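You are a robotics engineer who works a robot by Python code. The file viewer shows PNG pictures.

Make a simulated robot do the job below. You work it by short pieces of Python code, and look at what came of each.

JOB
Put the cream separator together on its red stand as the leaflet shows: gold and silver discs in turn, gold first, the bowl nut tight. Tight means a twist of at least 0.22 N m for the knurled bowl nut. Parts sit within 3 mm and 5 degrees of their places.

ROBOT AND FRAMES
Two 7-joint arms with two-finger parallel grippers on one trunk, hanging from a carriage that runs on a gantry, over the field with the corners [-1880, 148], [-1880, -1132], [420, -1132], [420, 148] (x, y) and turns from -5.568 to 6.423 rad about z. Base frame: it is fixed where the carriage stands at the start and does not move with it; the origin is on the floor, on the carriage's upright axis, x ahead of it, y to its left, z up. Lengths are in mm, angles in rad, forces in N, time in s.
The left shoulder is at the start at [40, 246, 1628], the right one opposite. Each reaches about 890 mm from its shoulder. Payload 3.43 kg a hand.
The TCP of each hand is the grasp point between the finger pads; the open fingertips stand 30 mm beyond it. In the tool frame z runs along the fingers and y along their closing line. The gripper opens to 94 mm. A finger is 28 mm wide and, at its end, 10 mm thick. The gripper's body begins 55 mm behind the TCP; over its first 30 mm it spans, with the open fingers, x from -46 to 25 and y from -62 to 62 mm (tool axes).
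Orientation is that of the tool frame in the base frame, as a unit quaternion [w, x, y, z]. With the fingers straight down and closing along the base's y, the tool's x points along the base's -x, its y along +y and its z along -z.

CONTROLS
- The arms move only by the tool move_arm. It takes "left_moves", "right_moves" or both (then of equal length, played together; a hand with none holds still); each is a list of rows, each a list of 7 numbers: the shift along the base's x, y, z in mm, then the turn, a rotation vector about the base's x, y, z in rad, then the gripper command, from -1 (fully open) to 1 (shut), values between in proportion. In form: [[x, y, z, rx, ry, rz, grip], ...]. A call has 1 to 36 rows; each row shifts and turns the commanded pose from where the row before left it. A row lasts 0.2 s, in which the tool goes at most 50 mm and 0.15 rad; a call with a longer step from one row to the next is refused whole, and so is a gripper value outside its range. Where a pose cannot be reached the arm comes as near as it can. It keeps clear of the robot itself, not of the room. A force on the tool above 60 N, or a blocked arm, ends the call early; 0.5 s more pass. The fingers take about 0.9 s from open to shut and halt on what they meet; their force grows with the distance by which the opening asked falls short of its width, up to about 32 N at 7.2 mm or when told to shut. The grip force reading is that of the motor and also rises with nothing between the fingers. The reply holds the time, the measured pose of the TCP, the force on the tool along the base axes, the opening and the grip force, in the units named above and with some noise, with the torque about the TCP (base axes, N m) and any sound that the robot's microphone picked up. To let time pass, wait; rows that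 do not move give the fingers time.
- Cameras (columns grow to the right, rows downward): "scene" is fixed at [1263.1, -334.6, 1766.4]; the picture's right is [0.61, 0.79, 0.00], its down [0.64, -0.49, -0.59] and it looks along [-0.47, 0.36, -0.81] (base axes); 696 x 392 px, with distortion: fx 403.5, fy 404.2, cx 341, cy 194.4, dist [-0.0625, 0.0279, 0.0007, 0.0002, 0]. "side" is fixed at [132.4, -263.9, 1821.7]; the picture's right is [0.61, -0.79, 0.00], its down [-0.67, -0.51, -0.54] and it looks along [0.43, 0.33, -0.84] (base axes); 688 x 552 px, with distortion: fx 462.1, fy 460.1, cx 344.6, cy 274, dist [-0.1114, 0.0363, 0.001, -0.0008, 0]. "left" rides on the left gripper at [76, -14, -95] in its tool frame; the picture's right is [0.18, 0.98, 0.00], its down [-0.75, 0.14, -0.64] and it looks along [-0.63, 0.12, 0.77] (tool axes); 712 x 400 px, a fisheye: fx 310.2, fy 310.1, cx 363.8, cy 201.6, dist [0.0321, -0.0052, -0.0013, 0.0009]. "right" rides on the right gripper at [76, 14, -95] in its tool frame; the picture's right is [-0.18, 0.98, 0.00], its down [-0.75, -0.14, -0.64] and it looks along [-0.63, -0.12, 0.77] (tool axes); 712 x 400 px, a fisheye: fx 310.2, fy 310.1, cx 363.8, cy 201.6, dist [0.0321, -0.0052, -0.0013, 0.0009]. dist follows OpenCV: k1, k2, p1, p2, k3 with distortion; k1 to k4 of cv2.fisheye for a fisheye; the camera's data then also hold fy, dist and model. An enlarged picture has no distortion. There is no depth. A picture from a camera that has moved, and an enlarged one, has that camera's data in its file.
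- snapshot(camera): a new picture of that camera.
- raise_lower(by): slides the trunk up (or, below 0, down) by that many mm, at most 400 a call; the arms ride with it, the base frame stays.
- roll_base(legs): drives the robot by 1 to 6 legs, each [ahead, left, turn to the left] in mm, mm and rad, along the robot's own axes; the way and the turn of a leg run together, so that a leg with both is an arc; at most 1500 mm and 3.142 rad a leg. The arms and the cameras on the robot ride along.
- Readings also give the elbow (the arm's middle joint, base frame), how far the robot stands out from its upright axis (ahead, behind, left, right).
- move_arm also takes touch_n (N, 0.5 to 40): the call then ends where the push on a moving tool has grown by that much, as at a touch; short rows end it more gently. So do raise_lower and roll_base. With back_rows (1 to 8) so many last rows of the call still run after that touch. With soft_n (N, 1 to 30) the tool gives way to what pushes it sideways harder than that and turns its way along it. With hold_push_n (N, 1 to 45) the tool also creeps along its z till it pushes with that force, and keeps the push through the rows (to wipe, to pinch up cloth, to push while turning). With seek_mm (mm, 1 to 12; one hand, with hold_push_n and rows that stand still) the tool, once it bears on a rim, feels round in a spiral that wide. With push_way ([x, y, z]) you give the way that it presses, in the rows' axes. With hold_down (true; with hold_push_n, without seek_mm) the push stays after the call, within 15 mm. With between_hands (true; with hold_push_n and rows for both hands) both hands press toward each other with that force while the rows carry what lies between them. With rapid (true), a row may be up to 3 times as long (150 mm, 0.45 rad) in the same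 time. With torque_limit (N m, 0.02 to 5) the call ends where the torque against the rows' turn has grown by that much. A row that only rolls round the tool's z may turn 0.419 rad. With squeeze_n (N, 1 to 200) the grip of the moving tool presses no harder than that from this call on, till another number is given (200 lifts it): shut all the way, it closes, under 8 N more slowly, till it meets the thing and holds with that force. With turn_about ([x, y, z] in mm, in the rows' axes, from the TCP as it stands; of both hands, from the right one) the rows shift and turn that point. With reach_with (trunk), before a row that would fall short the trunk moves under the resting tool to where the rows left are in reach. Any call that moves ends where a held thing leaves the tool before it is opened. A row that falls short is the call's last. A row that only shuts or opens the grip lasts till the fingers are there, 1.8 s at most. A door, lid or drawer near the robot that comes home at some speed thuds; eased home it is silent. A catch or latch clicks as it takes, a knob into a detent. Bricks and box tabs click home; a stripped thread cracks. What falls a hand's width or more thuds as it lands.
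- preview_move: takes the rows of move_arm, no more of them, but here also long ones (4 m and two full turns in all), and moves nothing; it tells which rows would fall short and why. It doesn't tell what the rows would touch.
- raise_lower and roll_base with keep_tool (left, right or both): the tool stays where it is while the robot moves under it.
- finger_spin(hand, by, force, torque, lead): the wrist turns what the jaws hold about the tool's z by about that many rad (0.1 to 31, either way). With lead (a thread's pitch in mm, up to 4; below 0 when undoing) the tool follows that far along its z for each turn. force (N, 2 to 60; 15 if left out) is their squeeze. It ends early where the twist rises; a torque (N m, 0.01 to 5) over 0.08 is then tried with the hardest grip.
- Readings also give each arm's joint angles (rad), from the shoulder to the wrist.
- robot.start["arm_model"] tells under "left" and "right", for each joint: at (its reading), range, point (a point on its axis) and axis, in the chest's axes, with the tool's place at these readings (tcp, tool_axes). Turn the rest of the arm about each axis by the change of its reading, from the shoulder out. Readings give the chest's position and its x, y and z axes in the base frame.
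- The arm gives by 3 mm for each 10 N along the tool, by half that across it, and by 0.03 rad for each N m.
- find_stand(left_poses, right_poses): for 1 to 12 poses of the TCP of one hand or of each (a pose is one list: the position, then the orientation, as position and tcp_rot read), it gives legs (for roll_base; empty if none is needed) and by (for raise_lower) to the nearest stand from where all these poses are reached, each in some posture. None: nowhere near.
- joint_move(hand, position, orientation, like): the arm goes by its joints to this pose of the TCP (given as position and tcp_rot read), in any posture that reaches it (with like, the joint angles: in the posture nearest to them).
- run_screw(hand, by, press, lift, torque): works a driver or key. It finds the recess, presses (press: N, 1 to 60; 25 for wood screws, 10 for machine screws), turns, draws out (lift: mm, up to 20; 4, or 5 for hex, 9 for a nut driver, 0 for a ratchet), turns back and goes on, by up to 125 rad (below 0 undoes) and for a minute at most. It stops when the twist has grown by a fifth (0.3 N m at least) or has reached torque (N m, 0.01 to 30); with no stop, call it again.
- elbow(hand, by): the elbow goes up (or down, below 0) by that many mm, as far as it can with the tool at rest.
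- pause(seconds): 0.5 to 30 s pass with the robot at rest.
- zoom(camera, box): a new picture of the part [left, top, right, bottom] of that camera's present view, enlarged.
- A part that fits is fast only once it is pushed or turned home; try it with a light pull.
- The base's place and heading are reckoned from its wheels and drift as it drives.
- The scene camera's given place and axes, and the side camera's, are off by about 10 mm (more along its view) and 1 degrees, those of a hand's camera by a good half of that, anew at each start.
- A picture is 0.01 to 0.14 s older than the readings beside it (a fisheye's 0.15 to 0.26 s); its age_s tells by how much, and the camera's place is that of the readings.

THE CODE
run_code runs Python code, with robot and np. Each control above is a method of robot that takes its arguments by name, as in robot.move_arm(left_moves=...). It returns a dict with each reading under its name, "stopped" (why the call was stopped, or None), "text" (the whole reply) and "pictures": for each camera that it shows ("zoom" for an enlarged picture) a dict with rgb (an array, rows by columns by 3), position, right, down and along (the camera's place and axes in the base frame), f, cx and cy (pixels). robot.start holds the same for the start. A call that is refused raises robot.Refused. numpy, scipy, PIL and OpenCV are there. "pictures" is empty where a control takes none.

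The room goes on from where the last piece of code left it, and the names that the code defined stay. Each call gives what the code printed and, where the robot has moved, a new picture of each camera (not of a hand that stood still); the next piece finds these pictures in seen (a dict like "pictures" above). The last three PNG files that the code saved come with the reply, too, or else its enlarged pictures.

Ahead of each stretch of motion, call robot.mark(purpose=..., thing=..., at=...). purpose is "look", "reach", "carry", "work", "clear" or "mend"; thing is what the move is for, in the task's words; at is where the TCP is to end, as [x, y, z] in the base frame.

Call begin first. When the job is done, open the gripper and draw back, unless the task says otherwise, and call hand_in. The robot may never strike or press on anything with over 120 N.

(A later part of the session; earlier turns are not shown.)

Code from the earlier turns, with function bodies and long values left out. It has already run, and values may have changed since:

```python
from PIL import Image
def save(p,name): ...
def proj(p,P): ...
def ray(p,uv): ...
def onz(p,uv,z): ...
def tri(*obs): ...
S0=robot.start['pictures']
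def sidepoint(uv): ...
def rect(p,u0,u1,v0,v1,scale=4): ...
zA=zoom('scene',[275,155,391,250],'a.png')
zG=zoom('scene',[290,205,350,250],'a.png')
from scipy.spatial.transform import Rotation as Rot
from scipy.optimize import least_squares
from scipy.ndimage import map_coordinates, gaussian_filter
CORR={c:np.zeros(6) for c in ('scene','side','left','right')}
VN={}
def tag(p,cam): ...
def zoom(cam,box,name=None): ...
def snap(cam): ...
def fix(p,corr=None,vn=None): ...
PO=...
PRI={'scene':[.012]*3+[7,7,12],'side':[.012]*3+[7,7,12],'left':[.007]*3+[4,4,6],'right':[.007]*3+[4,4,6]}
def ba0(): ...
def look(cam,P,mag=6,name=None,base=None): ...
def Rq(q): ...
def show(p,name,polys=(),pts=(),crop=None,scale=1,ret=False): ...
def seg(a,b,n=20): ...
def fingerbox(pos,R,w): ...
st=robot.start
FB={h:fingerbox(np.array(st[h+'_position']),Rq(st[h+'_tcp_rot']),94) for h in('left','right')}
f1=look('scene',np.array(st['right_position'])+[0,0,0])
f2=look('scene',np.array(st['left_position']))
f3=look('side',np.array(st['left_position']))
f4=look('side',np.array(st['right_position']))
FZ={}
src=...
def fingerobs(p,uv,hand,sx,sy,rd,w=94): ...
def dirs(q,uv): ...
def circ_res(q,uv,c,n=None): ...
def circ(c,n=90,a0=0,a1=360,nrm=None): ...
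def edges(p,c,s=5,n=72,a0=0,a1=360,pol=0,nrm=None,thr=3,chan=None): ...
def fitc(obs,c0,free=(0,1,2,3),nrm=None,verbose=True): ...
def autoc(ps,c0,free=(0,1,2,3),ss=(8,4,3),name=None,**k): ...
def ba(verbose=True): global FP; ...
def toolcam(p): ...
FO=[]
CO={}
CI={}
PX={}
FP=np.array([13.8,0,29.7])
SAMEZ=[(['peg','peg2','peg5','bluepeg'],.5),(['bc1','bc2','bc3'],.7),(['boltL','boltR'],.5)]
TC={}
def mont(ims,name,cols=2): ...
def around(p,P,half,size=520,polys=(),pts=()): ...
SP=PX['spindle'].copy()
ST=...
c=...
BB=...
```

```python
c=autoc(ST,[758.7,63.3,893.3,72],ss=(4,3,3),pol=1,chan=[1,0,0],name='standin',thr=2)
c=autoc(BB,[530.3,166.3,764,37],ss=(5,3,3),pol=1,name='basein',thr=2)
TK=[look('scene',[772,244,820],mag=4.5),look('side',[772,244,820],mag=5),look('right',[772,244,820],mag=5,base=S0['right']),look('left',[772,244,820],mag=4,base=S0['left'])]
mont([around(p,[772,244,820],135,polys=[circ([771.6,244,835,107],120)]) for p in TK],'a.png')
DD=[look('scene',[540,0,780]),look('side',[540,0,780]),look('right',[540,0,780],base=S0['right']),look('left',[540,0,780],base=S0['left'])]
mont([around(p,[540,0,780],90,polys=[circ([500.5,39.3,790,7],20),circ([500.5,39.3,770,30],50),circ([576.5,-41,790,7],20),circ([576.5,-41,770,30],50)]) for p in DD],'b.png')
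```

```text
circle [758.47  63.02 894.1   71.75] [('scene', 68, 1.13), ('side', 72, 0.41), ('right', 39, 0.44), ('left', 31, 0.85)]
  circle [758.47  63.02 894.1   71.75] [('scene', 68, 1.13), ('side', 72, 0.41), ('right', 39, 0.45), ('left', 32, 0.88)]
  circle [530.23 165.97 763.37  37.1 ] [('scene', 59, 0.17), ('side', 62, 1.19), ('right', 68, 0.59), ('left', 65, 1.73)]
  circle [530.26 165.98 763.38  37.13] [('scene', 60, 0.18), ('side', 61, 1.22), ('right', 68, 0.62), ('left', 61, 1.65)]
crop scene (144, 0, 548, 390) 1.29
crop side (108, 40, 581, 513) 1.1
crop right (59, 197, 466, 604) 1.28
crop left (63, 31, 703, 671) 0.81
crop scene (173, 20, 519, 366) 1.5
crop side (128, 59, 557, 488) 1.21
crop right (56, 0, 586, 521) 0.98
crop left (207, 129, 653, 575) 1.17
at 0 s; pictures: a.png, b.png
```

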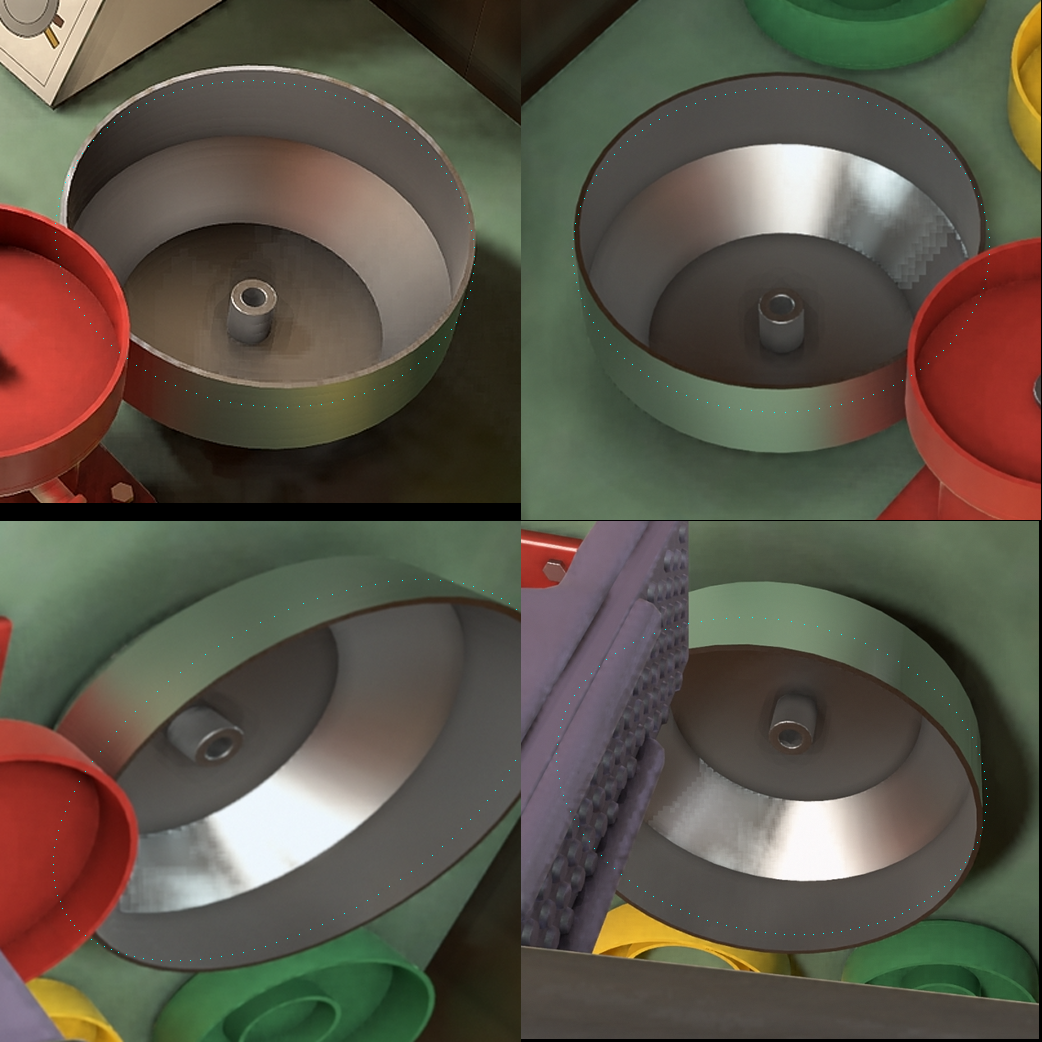

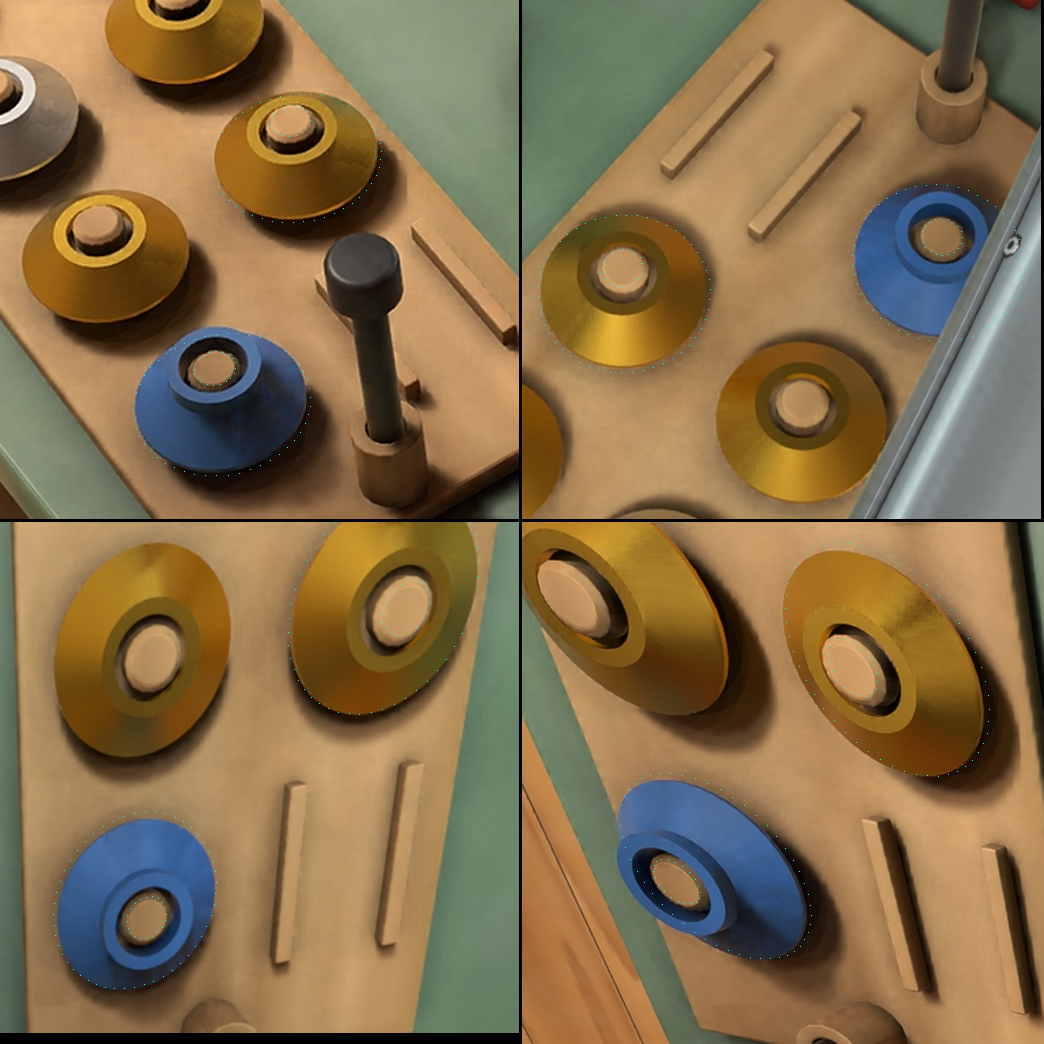

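```python
c=autoc(TK,[771.6,244,849,105],ss=(12,6,3),pol=0,name='tank')
c=autoc(DD,[576.5,-41,772,29],ss=(6,3,3),pol=1,chan=[1,0,-1],name='blue')
c=autoc(DD,[500.5,39.3,772,29],ss=(6,3,3),pol=1,chan=[0,0,1],name='g5',thr=1.5)
c=autoc(DD,[500,-38,772,29],ss=(10,6,3,3),pol=1,chan=[0,0,1],name='g5b',thr=1.5)
ba()
```

```text
circle [771.96 244.99 848.93 104.52] [('scene', 66, 0.99), ('side', 57, 0.23), ('right', 48, 0.22), ('left', 28, 1.45)]
  circle [577.1  -41.14 772.74  29.01] [('scene', 65, 0.65), ('side', 46, 1.71), ('right', 72, 0.28), ('left', 61, 0.22)]
  circle [577.1  -41.14 772.74  29.01] [('scene', 65, 0.65), ('side', 46, 1.71), ('right', 72, 0.27), ('left', 61, 0.22)]
  circle [500.6   38.88 772.73  29.01] [('scene', 70, 0.22), ('side', 67, 1.14), ('right', 42, 0.68), ('left', 64, 0.83)]
  circle [500.57  38.88 772.72  29.02] [('scene', 70, 0.23), ('side', 68, 1.11), ('right', 42, 0.64), ('left', 60, 0.75)]
  circle [499.15 -39.05 773.    28.97] [('scene', 67, 0.69), ('side', 58, 1.64), ('right', 46, 0.83), ('left', 59, 0.19)]
  circle [499.15 -39.05 772.99  28.98] [('scene', 67, 0.69), ('side', 58, 1.64), ('right', 46, 0.84), ('left', 58, 0.21)]
scene [-0.42  0.34  0.23] [4.74 3.64 0.9 ]
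side [-0.51 -0.27  0.14] [ 1.68  5.73 -1.03]
left [-0.09  0.66 -0.22] [-6.49 -1.96  1.44]
right [-0.73  0.48  0.27] [  0.9    0.52 -11.1 ]
finger [13.64  0.75 29.69] cost 138.70610483352482
right [ 442.4 -155.7 1275.7] [-0.03  0.    0.01] [-0.1   0.08 -0.2 ]
left [ 445.9  282.3 1176.5] [ 0.    0.01 -0.02] [-0.09 -0.04  0.14]
boltL [703.35   7.17 764.51] [0.6, 1.5, 0.5, 0.7]
boltR [703.16 119.09 764.35] [0.7, 0.2, 1.3]
bluepeg [577.23 -41.28 790.27] [0.8, 0.2, 0.5, 0.6]
plugtop [631.26  -9.13 877.98] [2.1, 2.2, 1.0, 4.0]
spindle [758.76  63.79 897.28] [0.7, 1.1, 1.1]
noz [773.02 243.66 784.27] [1.2, 0.4, 0.4]
bc1 [649.62  72.87 758.23] [1.6, 1.6, 0.9]
bc2 [646.12 -81.55 758.27] [3.5, 1.3, 1.0]
tube [530.61 165.99 838.  ] [0.4, 1.1, 0.4]
hood [367.3  164.48 816.52] [0.6, 0.6]
nut [220.09 163.71 763.2 ] [0.4, 0.4]
peg [190.82  47.24 790.11] [0.3, 0.2]
peg2 [187.66 -30.68 790.19] [0.4, 0.3]
peg5 [501.73  38.85 790.03] [1.0, 1.1]
bc3 [152.57  86.07 758.3 ] [1.3, 0.9]
gt [1183.34  193.5   770.92] [1.1, 1.3]
standin [759.71  63.04 894.39  71.84] [0.18, 0.16, 0.21, 0.25]
basein [530.99 165.77 763.65  37.13] [0.21, 0.32, 0.3, 0.15]
tank [773.18 244.87 849.49 104.66] [0.49, 0.18, 0.13, 0.71]
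blue [577.81 -41.33 772.76  29.07] [0.21, 0.19, 0.25, 0.39]
g5 [501.41  38.64 773.    28.96] [0.39, 0.54, 0.62, 0.58]
g5b [499.89 -39.31 773.13  29.03] [0.23, 0.66, 0.32, 0.23]
at 0 s; pictures: none, as the robot has not moved
```

```python
D2=[look('scene',[270,5,780]),look('side',[270,5,780]),look('scene',[400,0,780]),look('side',[400,0,780])]
DISC={}
for i in range(5):
    for j in range(2):
        a=np.array([[190.8,47.2],[187.7,-30.7]][j]); b=np.array([[501.4,38.6],[499.9,-39.3]][j]); xy=a+(b-a)*i/4
        ps=D2[:2] if i<2 else (D2[2:] if i<4 else DD)
        gold=(i,j) in[(1,0),(3,0),(4,0),(2,1),(4,1)]
        c=autoc(ps,[*xy,773,29],free=(0,1),ss=(5,3),pol=1,chan=[0,0,1] if gold else [1,0,-1],thr=1.5)
        DISC[i,j]=(c[:2],gold)
HN=[look('scene',[300,165,780]),look('side',[300,165,780])]
mont([around(p,[367,164.5,785],55,polys=[circ([367.3,164.5,816.5,18],40),circ([367.3,164.5,750,34],60)]) for p in HN]+[around(p,[220,164,758],28,polys=[circ([220,163.7,763.2,17],40),circ([220,163.7,763.2,9],20)]) for p in HN],'a.png')
mont([show(p,None,[circ([*DISC[k][0],773,29],40) for k in DISC]+[circ([*DISC[k][0],788,15.5],20) for k in DISC],ret=True) for p in D2],'b.png')
```

```text
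circle [189.76  47.3  773.    29.  ] [('scene', 65, 0.53), ('side', 54, 0.44)]
  circle [187.53 -30.81 773.    29.  ] [('scene', 57, 0.48), ('side', 21, 0.51)]
  circle [267.74  45.01 773.    29.  ] [('scene', 64, 0.35), ('side', 45, 0.27)]
  circle [265.69 -32.93 773.    29.  ] [('scene', 71, 0.5), ('side', 45, 0.19)]
  circle [345.86  43.1  773.    29.  ] [('scene', 70, 0.44), ('side', 52, 0.28)]
  circle [343.63 -35.06 773.    29.  ] [('scene', 64, 0.17), ('side', 47, 0.26)]
  circle [423.55  40.74 773.    29.  ] [('scene', 64, 0.39), ('side', 57, 0.48)]
  circle [421.73 -37.09 773.    29.  ] [('scene', 66, 0.56), ('side', 40, 0.17)]
  circle [501.63  38.66 773.    29.  ] [('scene', 70, 0.23), ('side', 70, 0.47), ('right', 41, 0.67), ('left', 63, 0.45)]
  circle [499.83 -39.33 773.    29.  ] [('scene', 68, 0.36), ('side', 65, 1.0), ('right', 47, 0.33), ('left', 58, 0.23)]
crop scene (316, 158, 504, 347) 2.76
crop side (328, 12, 590, 274) 1.98
crop scene (236, 107, 326, 198) 5.77
crop side (153, 368, 292, 506) 3.76
at 0 s; pictures: a.png, b.png
```

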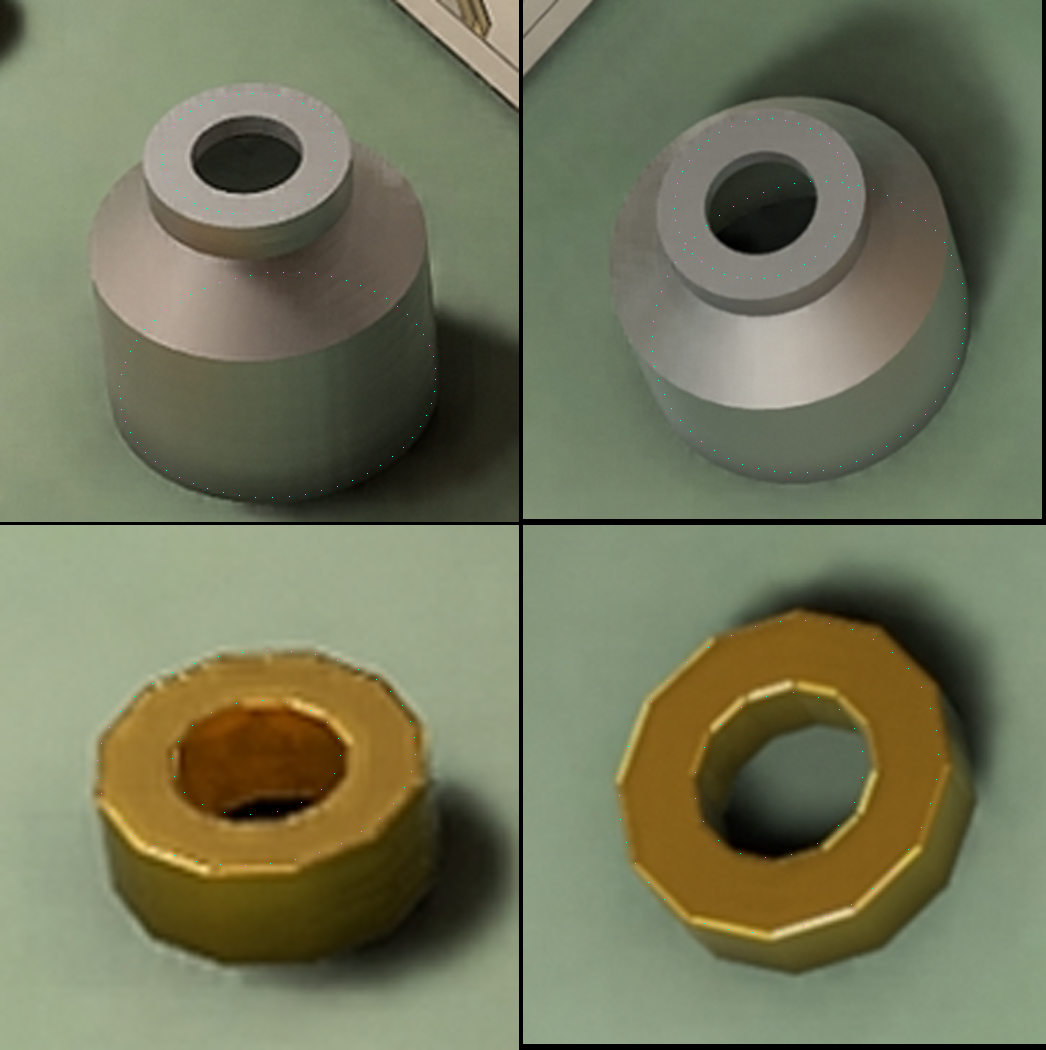

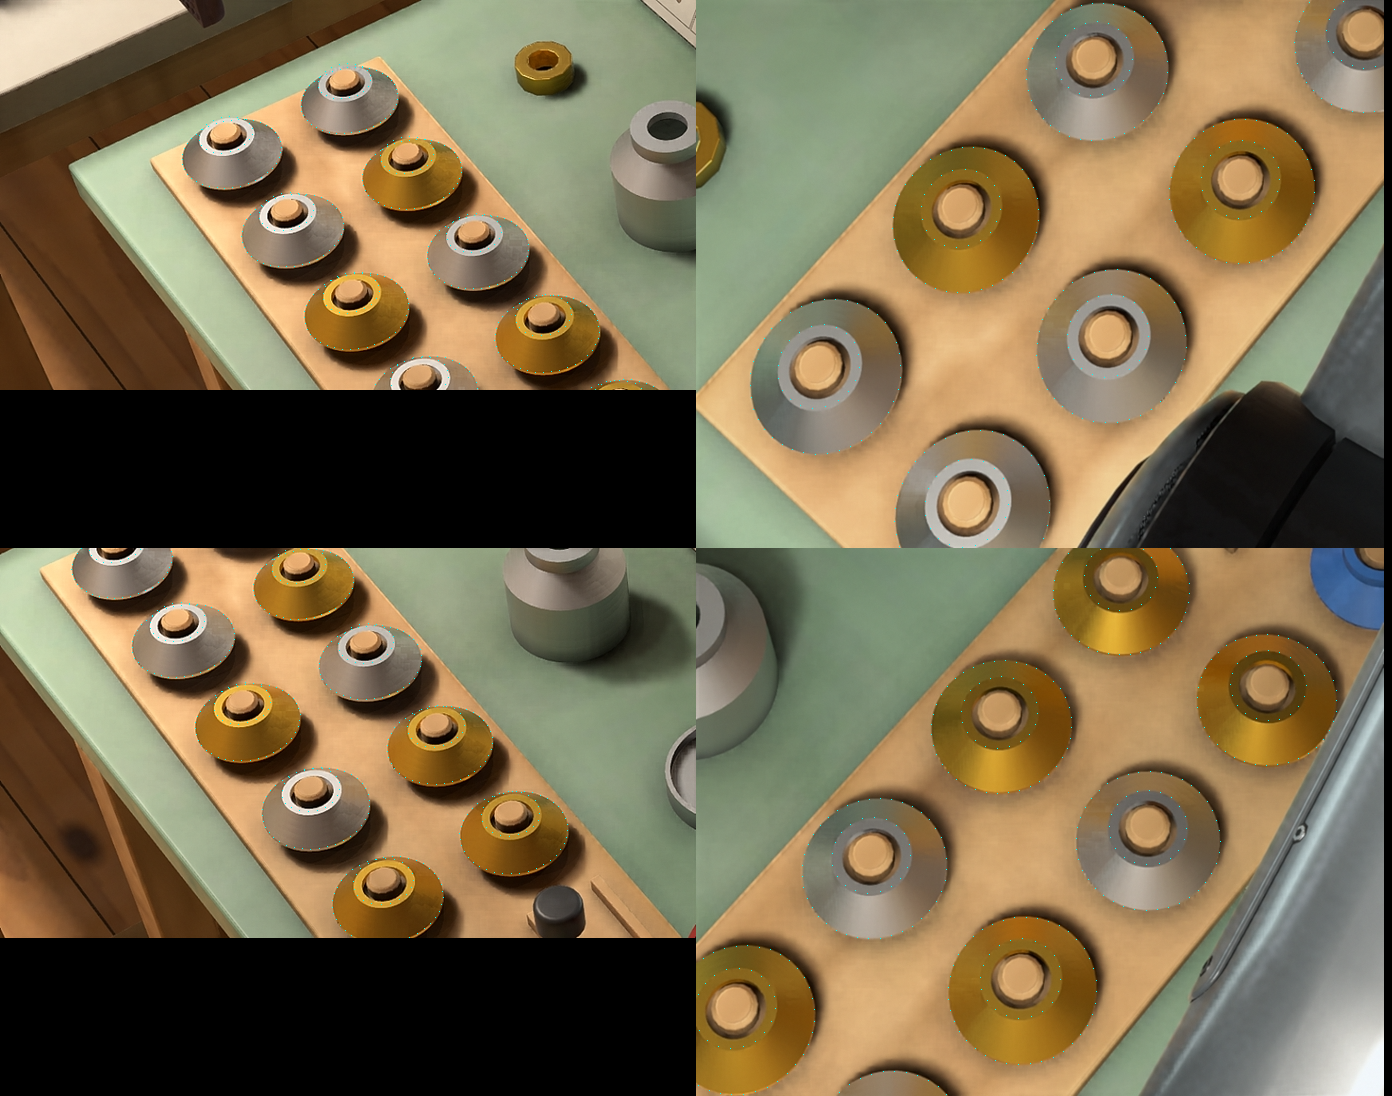

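```python
c=autoc(HN,[367,164.5,816.5,11],ss=(4,3),pol=1,name='hoodhole')
c=autoc(HN,[367,164.5,793,35],ss=(8,4,3),pol=0)
RG=[look('scene',[745,-30,760]),look('side',[745,-30,760]),look('right',[745,-30,760],base=S0['right']),look('left',[745,-30,760],base=S0['left'])]
q=fix(zG); print([onz(q,uv,760) for uv in[(172,205),(384,185),(278,97),(275,298)]])
mont([around(p,[745,-30,760],60) for p in RG],'a.png')
FAR={}
for n,P in dict(white=[1000,-25,770],gold=[1050,175,770],green=[1030,365,770]).items():
    FAR[n]=[look('scene',P,mag=5),look('side',P)]
mont([p['rgb'] for p in FAR['white']+FAR['gold']],'b.png')
FAR['float']=[look('scene',[1130,385,770]),look('side',[1130,385,770])]
mont([p['rgb'] for p in FAR['green']+FAR['float']],'c.png')
```

```text
circle [366.61 164.29 815.63  11.57] [('scene', 72, 0.05), ('side', 72, 0.07)]
  circle [366.58 164.27 791.45  35.58] [('scene', 62, 0.1), ('side', 69, 0.08)]
[array([723.92, -58.64, 760.  ]), array([760.83,   1.81, 760.  ]), array([710.73,  -6.04, 760.  ]), array([773.69, -51.93, 760.  ])]
crop scene (224, 69, 473, 317) 2.09
crop side (207, 140, 471, 403) 1.97
crop right (159, 222, 486, 549) 1.59
crop left (286, 254, 562, 531) 1.88
at 0 s; pictures: a.png, b.png, c.png
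```

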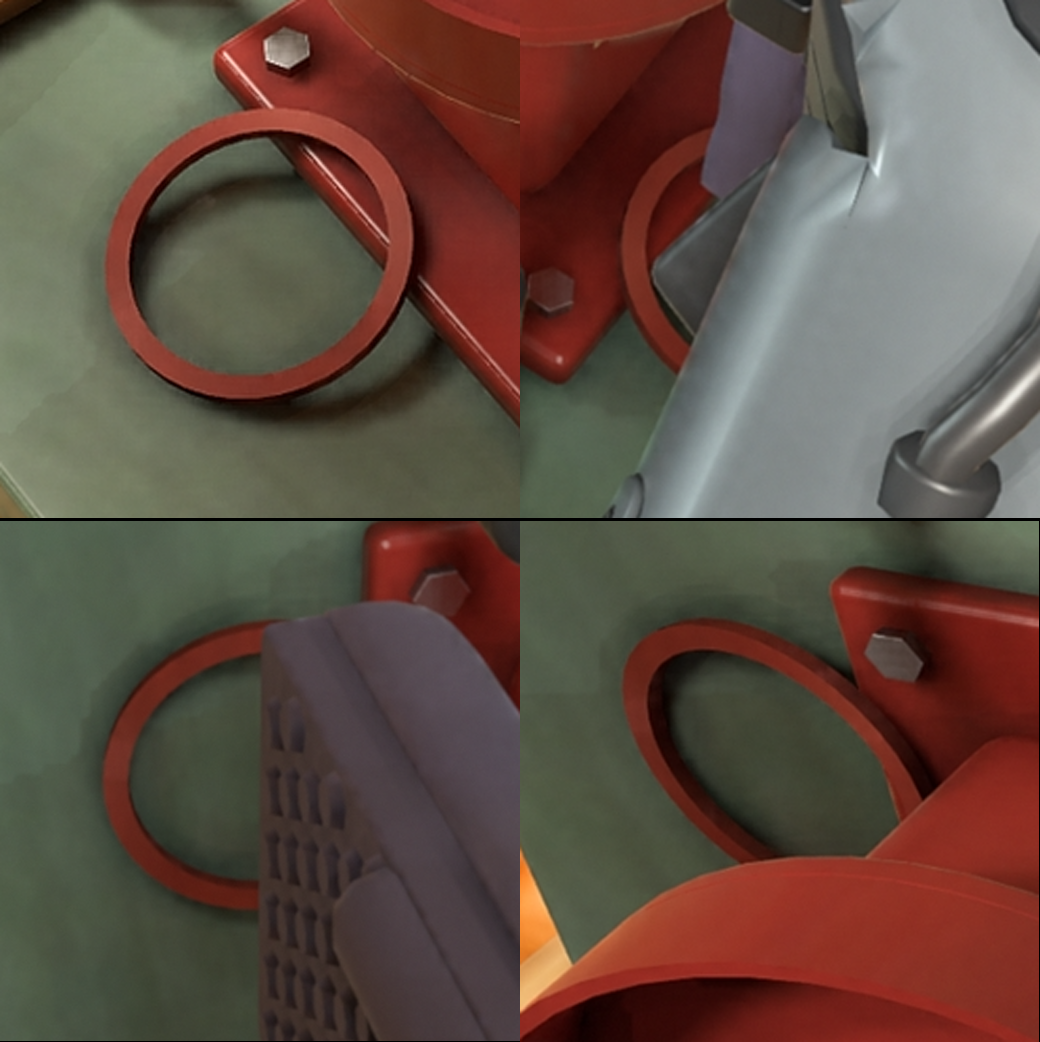

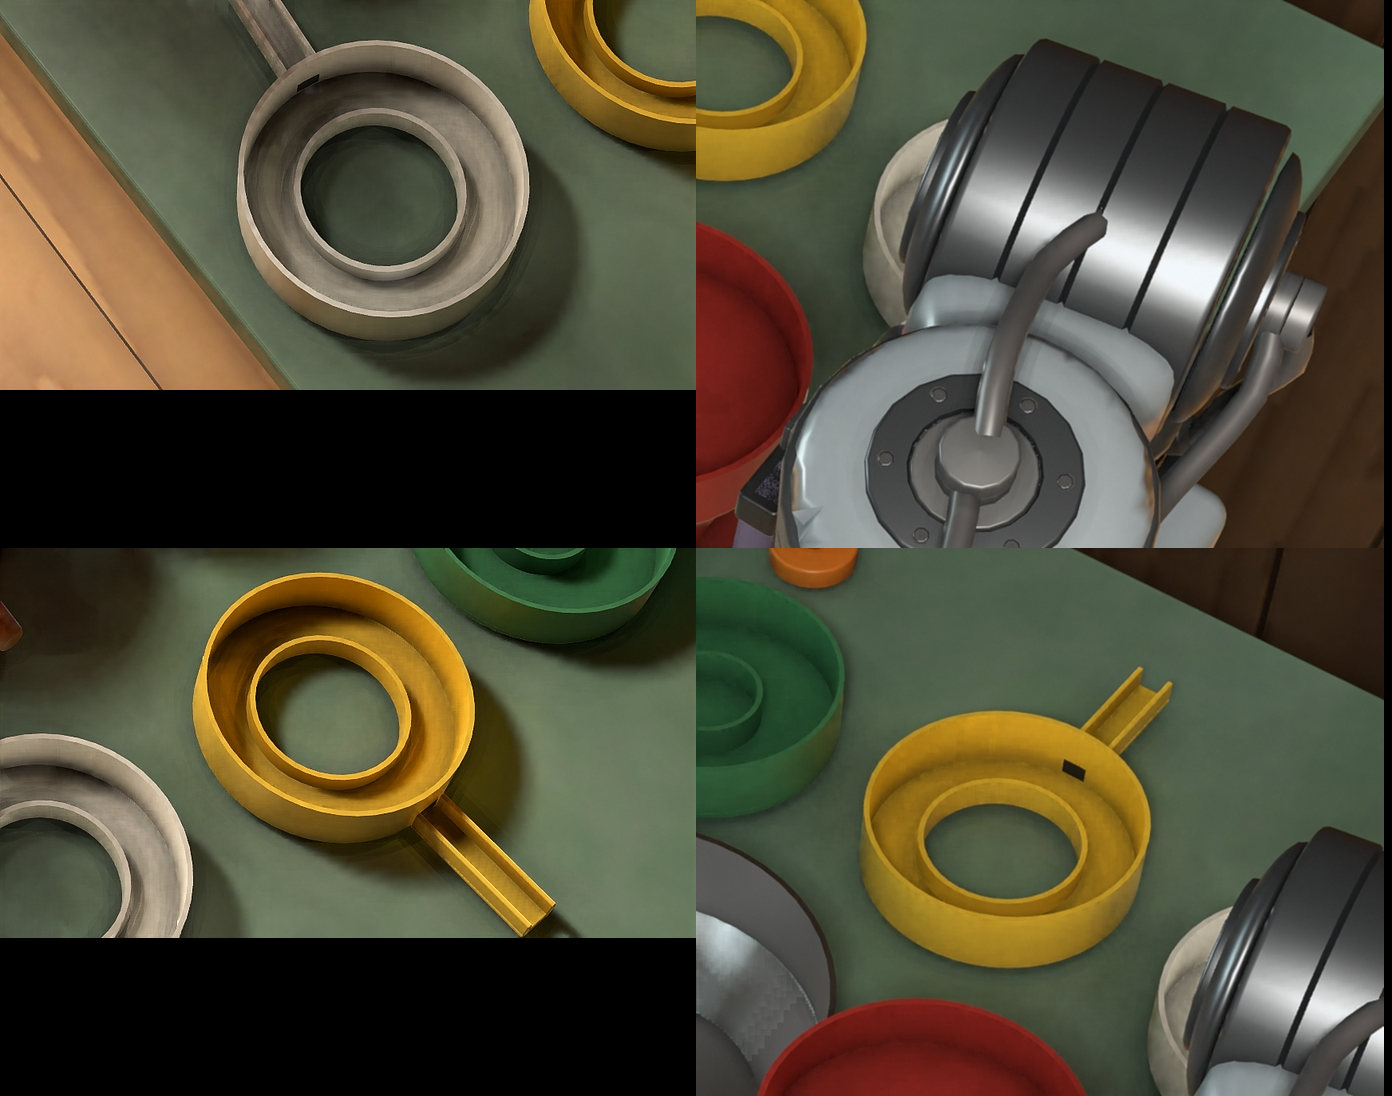

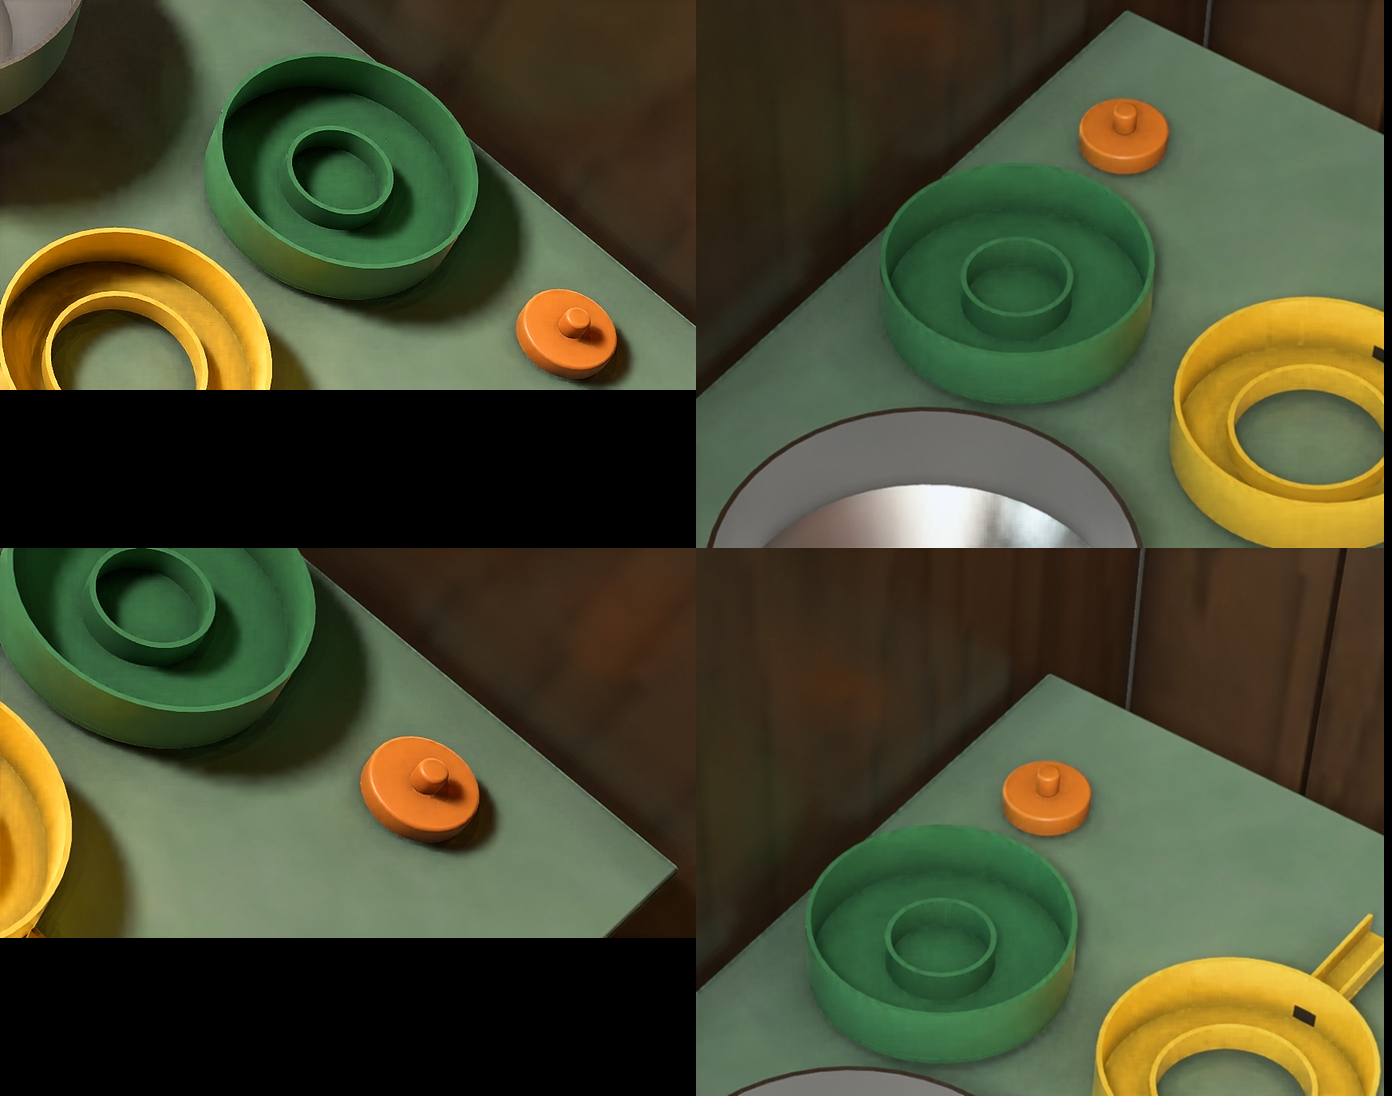

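```python
def uncrop(uv,cr,s,off=(0,0)): return (np.array(uv,float)-off+.5)/s-.5+np.array(cr[:2])
def nvec(a,b): n=np.array([a,b,1.]); return n/np.linalg.norm(n)
def fitring(obs,x0):
    # obs: (picture, points, 0 outer / 1 inner); x = centre, r_out, r_in, slopes
    def res(x): return np.concatenate([circ_res(fix(p),uv,np.r_[x[:3],x[3+k]],nvec(*x[5:])) for p,uv,k in obs])
    s=least_squares(res,x0,loss='cauchy'); print(s.x,np.median(np.abs(s.fun))); return s.x
ob=[(RG[0],uncrop([(107,265),(260,108),(413,240),(230,398),(365,343),(137,355)],(224,69),2.09),0),(RG[0],uncrop([(131,265),(265,131),(388,240),(240,376)],(224,69),2.09),1),
(RG[2],uncrop([(104,780),(150,672),(150,875),(250,622)],(159,222),1.59,(0,520)),0),(RG[3],uncrop([(623,690),(660,788),(690,620)],(286,254),1.88,(520,520)),0),(RG[1],uncrop([(623,240),(660,155)],(207,140),1.97,(520,0)),0)]
x=fitring(ob,[742,-29,760,35,30,0,-.2])
RINGX=x
mont([around(p,[745,-30,760],50,polys=[circ(np.r_[x[:4]],60,nrm=nvec(*x[5:])),circ(np.r_[x[:3],x[4]],60,nrm=nvec(*x[5:]))]) for p in RG],'a.png')
print('gold',tri((fix(FAR['gold'][0]),(336,695-548)),(fix(FAR['gold'][1]),(1007-696,813-548))))
print('green',tri((fix(FAR['green'][0]),(346,160)),(fix(FAR['green'][1]),(1018-696,256))),tri((fix(FAR['green'][0]),(340,170)),(fix(FAR['green'][1]),(1017-696,276))))
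print('float',tri((fix(FAR['float'][0]),(433,772-548)),(fix(FAR['float'][1]),(1048-696,770-548))),tri((fix(FAR['float'][0]),(422,784-548)),(fix(FAR['float'][1]),(1047-696,790-548))))
print('corner',tri((fix(FAR['float'][0]),(677,867-548)),(fix(FAR['float'][1]),(1050-696,675-548))))
print('white',onz(fix(FAR['white'][0]),(386,176),792))
```

```text
[742.57 -29.29 760.7   36.6   30.83  -0.04  -0.22] 0.542713122420476
crop scene (245, 90, 452, 297) 2.51
crop side (229, 162, 449, 381) 2.37
crop right (187, 249, 459, 521) 1.91
crop left (309, 277, 539, 508) 2.26
gold (array([1031.11,  182.78,  787.96]), [1.3, 1.3])
green (array([1020.26,  371.17,  788.95]), [1.0, 1.0]) (array([1019.44,  371.54,  775.61]), [0.2, 0.2])
float (array([1167.33,  403.11,  774.48]), [1.1, 1.1]) (array([1166.75,  402.94,  760.86]), [0.6, 0.6])
corner (array([1267.64,  472.35,  746.24]), [0.4, 0.4])
white [1011.86  -10.56  792.  ]
at 0 s; pictures: a.png
```

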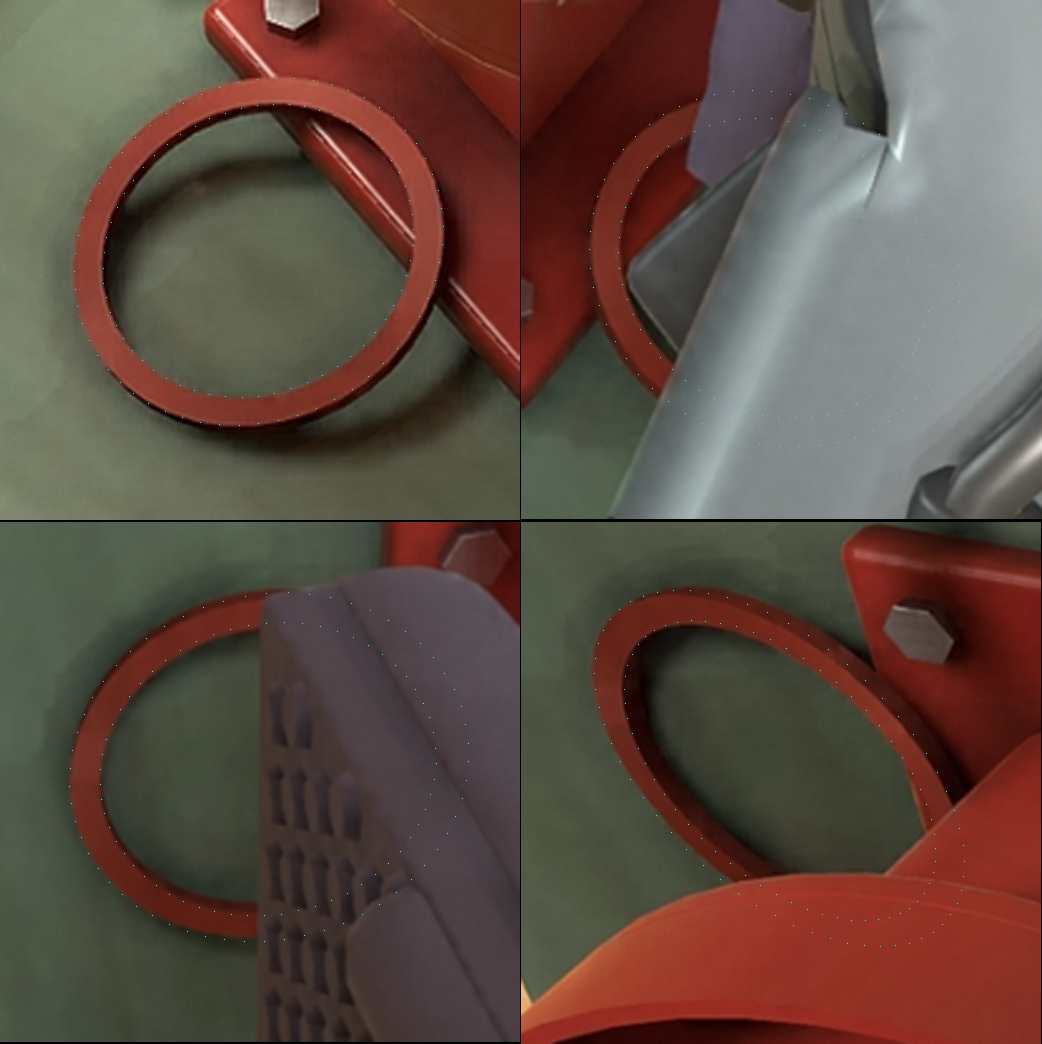

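```python
R0=Rq([0,0,1,0])
def TR(yaw=0,tilt=(0,0,0)): return Rot.from_rotvec(np.radians(tilt))*Rot.from_euler('z',yaw,degrees=True)*R0
def qw(R): q=R.as_quat(); return [float(q[3]),float(q[0]),float(q[1]),float(q[2])]
def pose(P,R): return [float(v) for v in P]+qw(R)
P1=[pose([531,166,835],TR()),pose([760,63,910],TR()),pose([760,63,1060],TR()),pose([742,-40,785],TR(90,(20,0,0))),pose([188,-31,797],TR()),pose([190,47,797],TR()),pose([220,164,782],TR()),pose([367,164,820],TR()),pose([188,-31,900],TR())]
print(robot.find_stand(left_poses=P1)['text'])
print(robot.find_stand(right_poses=P1)['text'])
P2=[pose([1012,-10,785],TR()),pose([1031,183,785],TR()),pose([1020,371,785],TR(60)),pose([1167,403,792],TR(60)),pose([773,245,790],TR()),pose([760,63,1180],TR()),pose([760,63,930],TR()),pose([631,-9,890],TR())]
print(robot.find_stand(left_poses=P2)['text'])
print(robot.find_stand(right_poses=P2)['text'])
def boxl(pos,R,x,y,z,n=12):
    out=[]
    for a in x:
        for b in y: out.append(seg((a,b,z[0]),(a,b,z[1]),n))
        for c in z: out.append(seg((a,y[0],c),(a,y[1],c),n))
    for b in y:
        for c in z: out.append(seg((x[0],b,c),(x[1],b,c),n))
    return [pos+R.apply(o) for o in out]
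pos=np.array(st['left_position']); R=Rq(st['left_tcp_rot'])
L=boxl(pos,R,(-46,-25),(-18,18),(-55,-105))+boxl(pos,R,(-25,25),(-50,50),(-55,-110))+boxl(pos,R,(64,90),(-28,0),(-85,-115))
g1=look('scene',pos+[0,0,60],mag=4.5); g2=look('side',pos+[0,0,60],mag=5)
Image.fromarray(show(g1,None,L,scale=2,ret=True)).save('a.png'); Image.fromarray(show(g2,None,L,scale=2,ret=True)).save('b.png')
C0=CI['standin'][:2]
c=autoc(ST[:2],[*C0,866,72],free=(2,),ss=(8,3),a0=20,a1=150)
mont([around(p,[*C0,875],90,polys=[circ([*C0,860,75],80),circ([*C0,866,72],80),circ([*C0,869,14],30)]) for p in ST[:2]]+[around(p,[*C0,882],28,polys=[circ([*C0,869,14],30)]+boxl(np.r_[C0,0],Rot.identity(),(-6,6),(-6,6),(869,893))) for p in ST[:2]],'c.png')
```

```text
legs: [[300.0, -225.0, 0.0]]
by: -300.0
legs: [[300.0, 75.0, 0.0]]
by: -300.0
legs: None
by: None
legs: None
by: None
  circle [759.71  63.04 867.    72.  ] [('scene', 44, 0.27), ('side', 36, 0.19)]
crop scene (150, 19, 541, 390) 1.33
crop side (132, 83, 548, 499) 1.25
crop scene (284, 144, 407, 266) 4.26
crop side (276, 216, 406, 347) 4.0
at 0 s; pictures: scene, side, a.png, b.png, c.png
```

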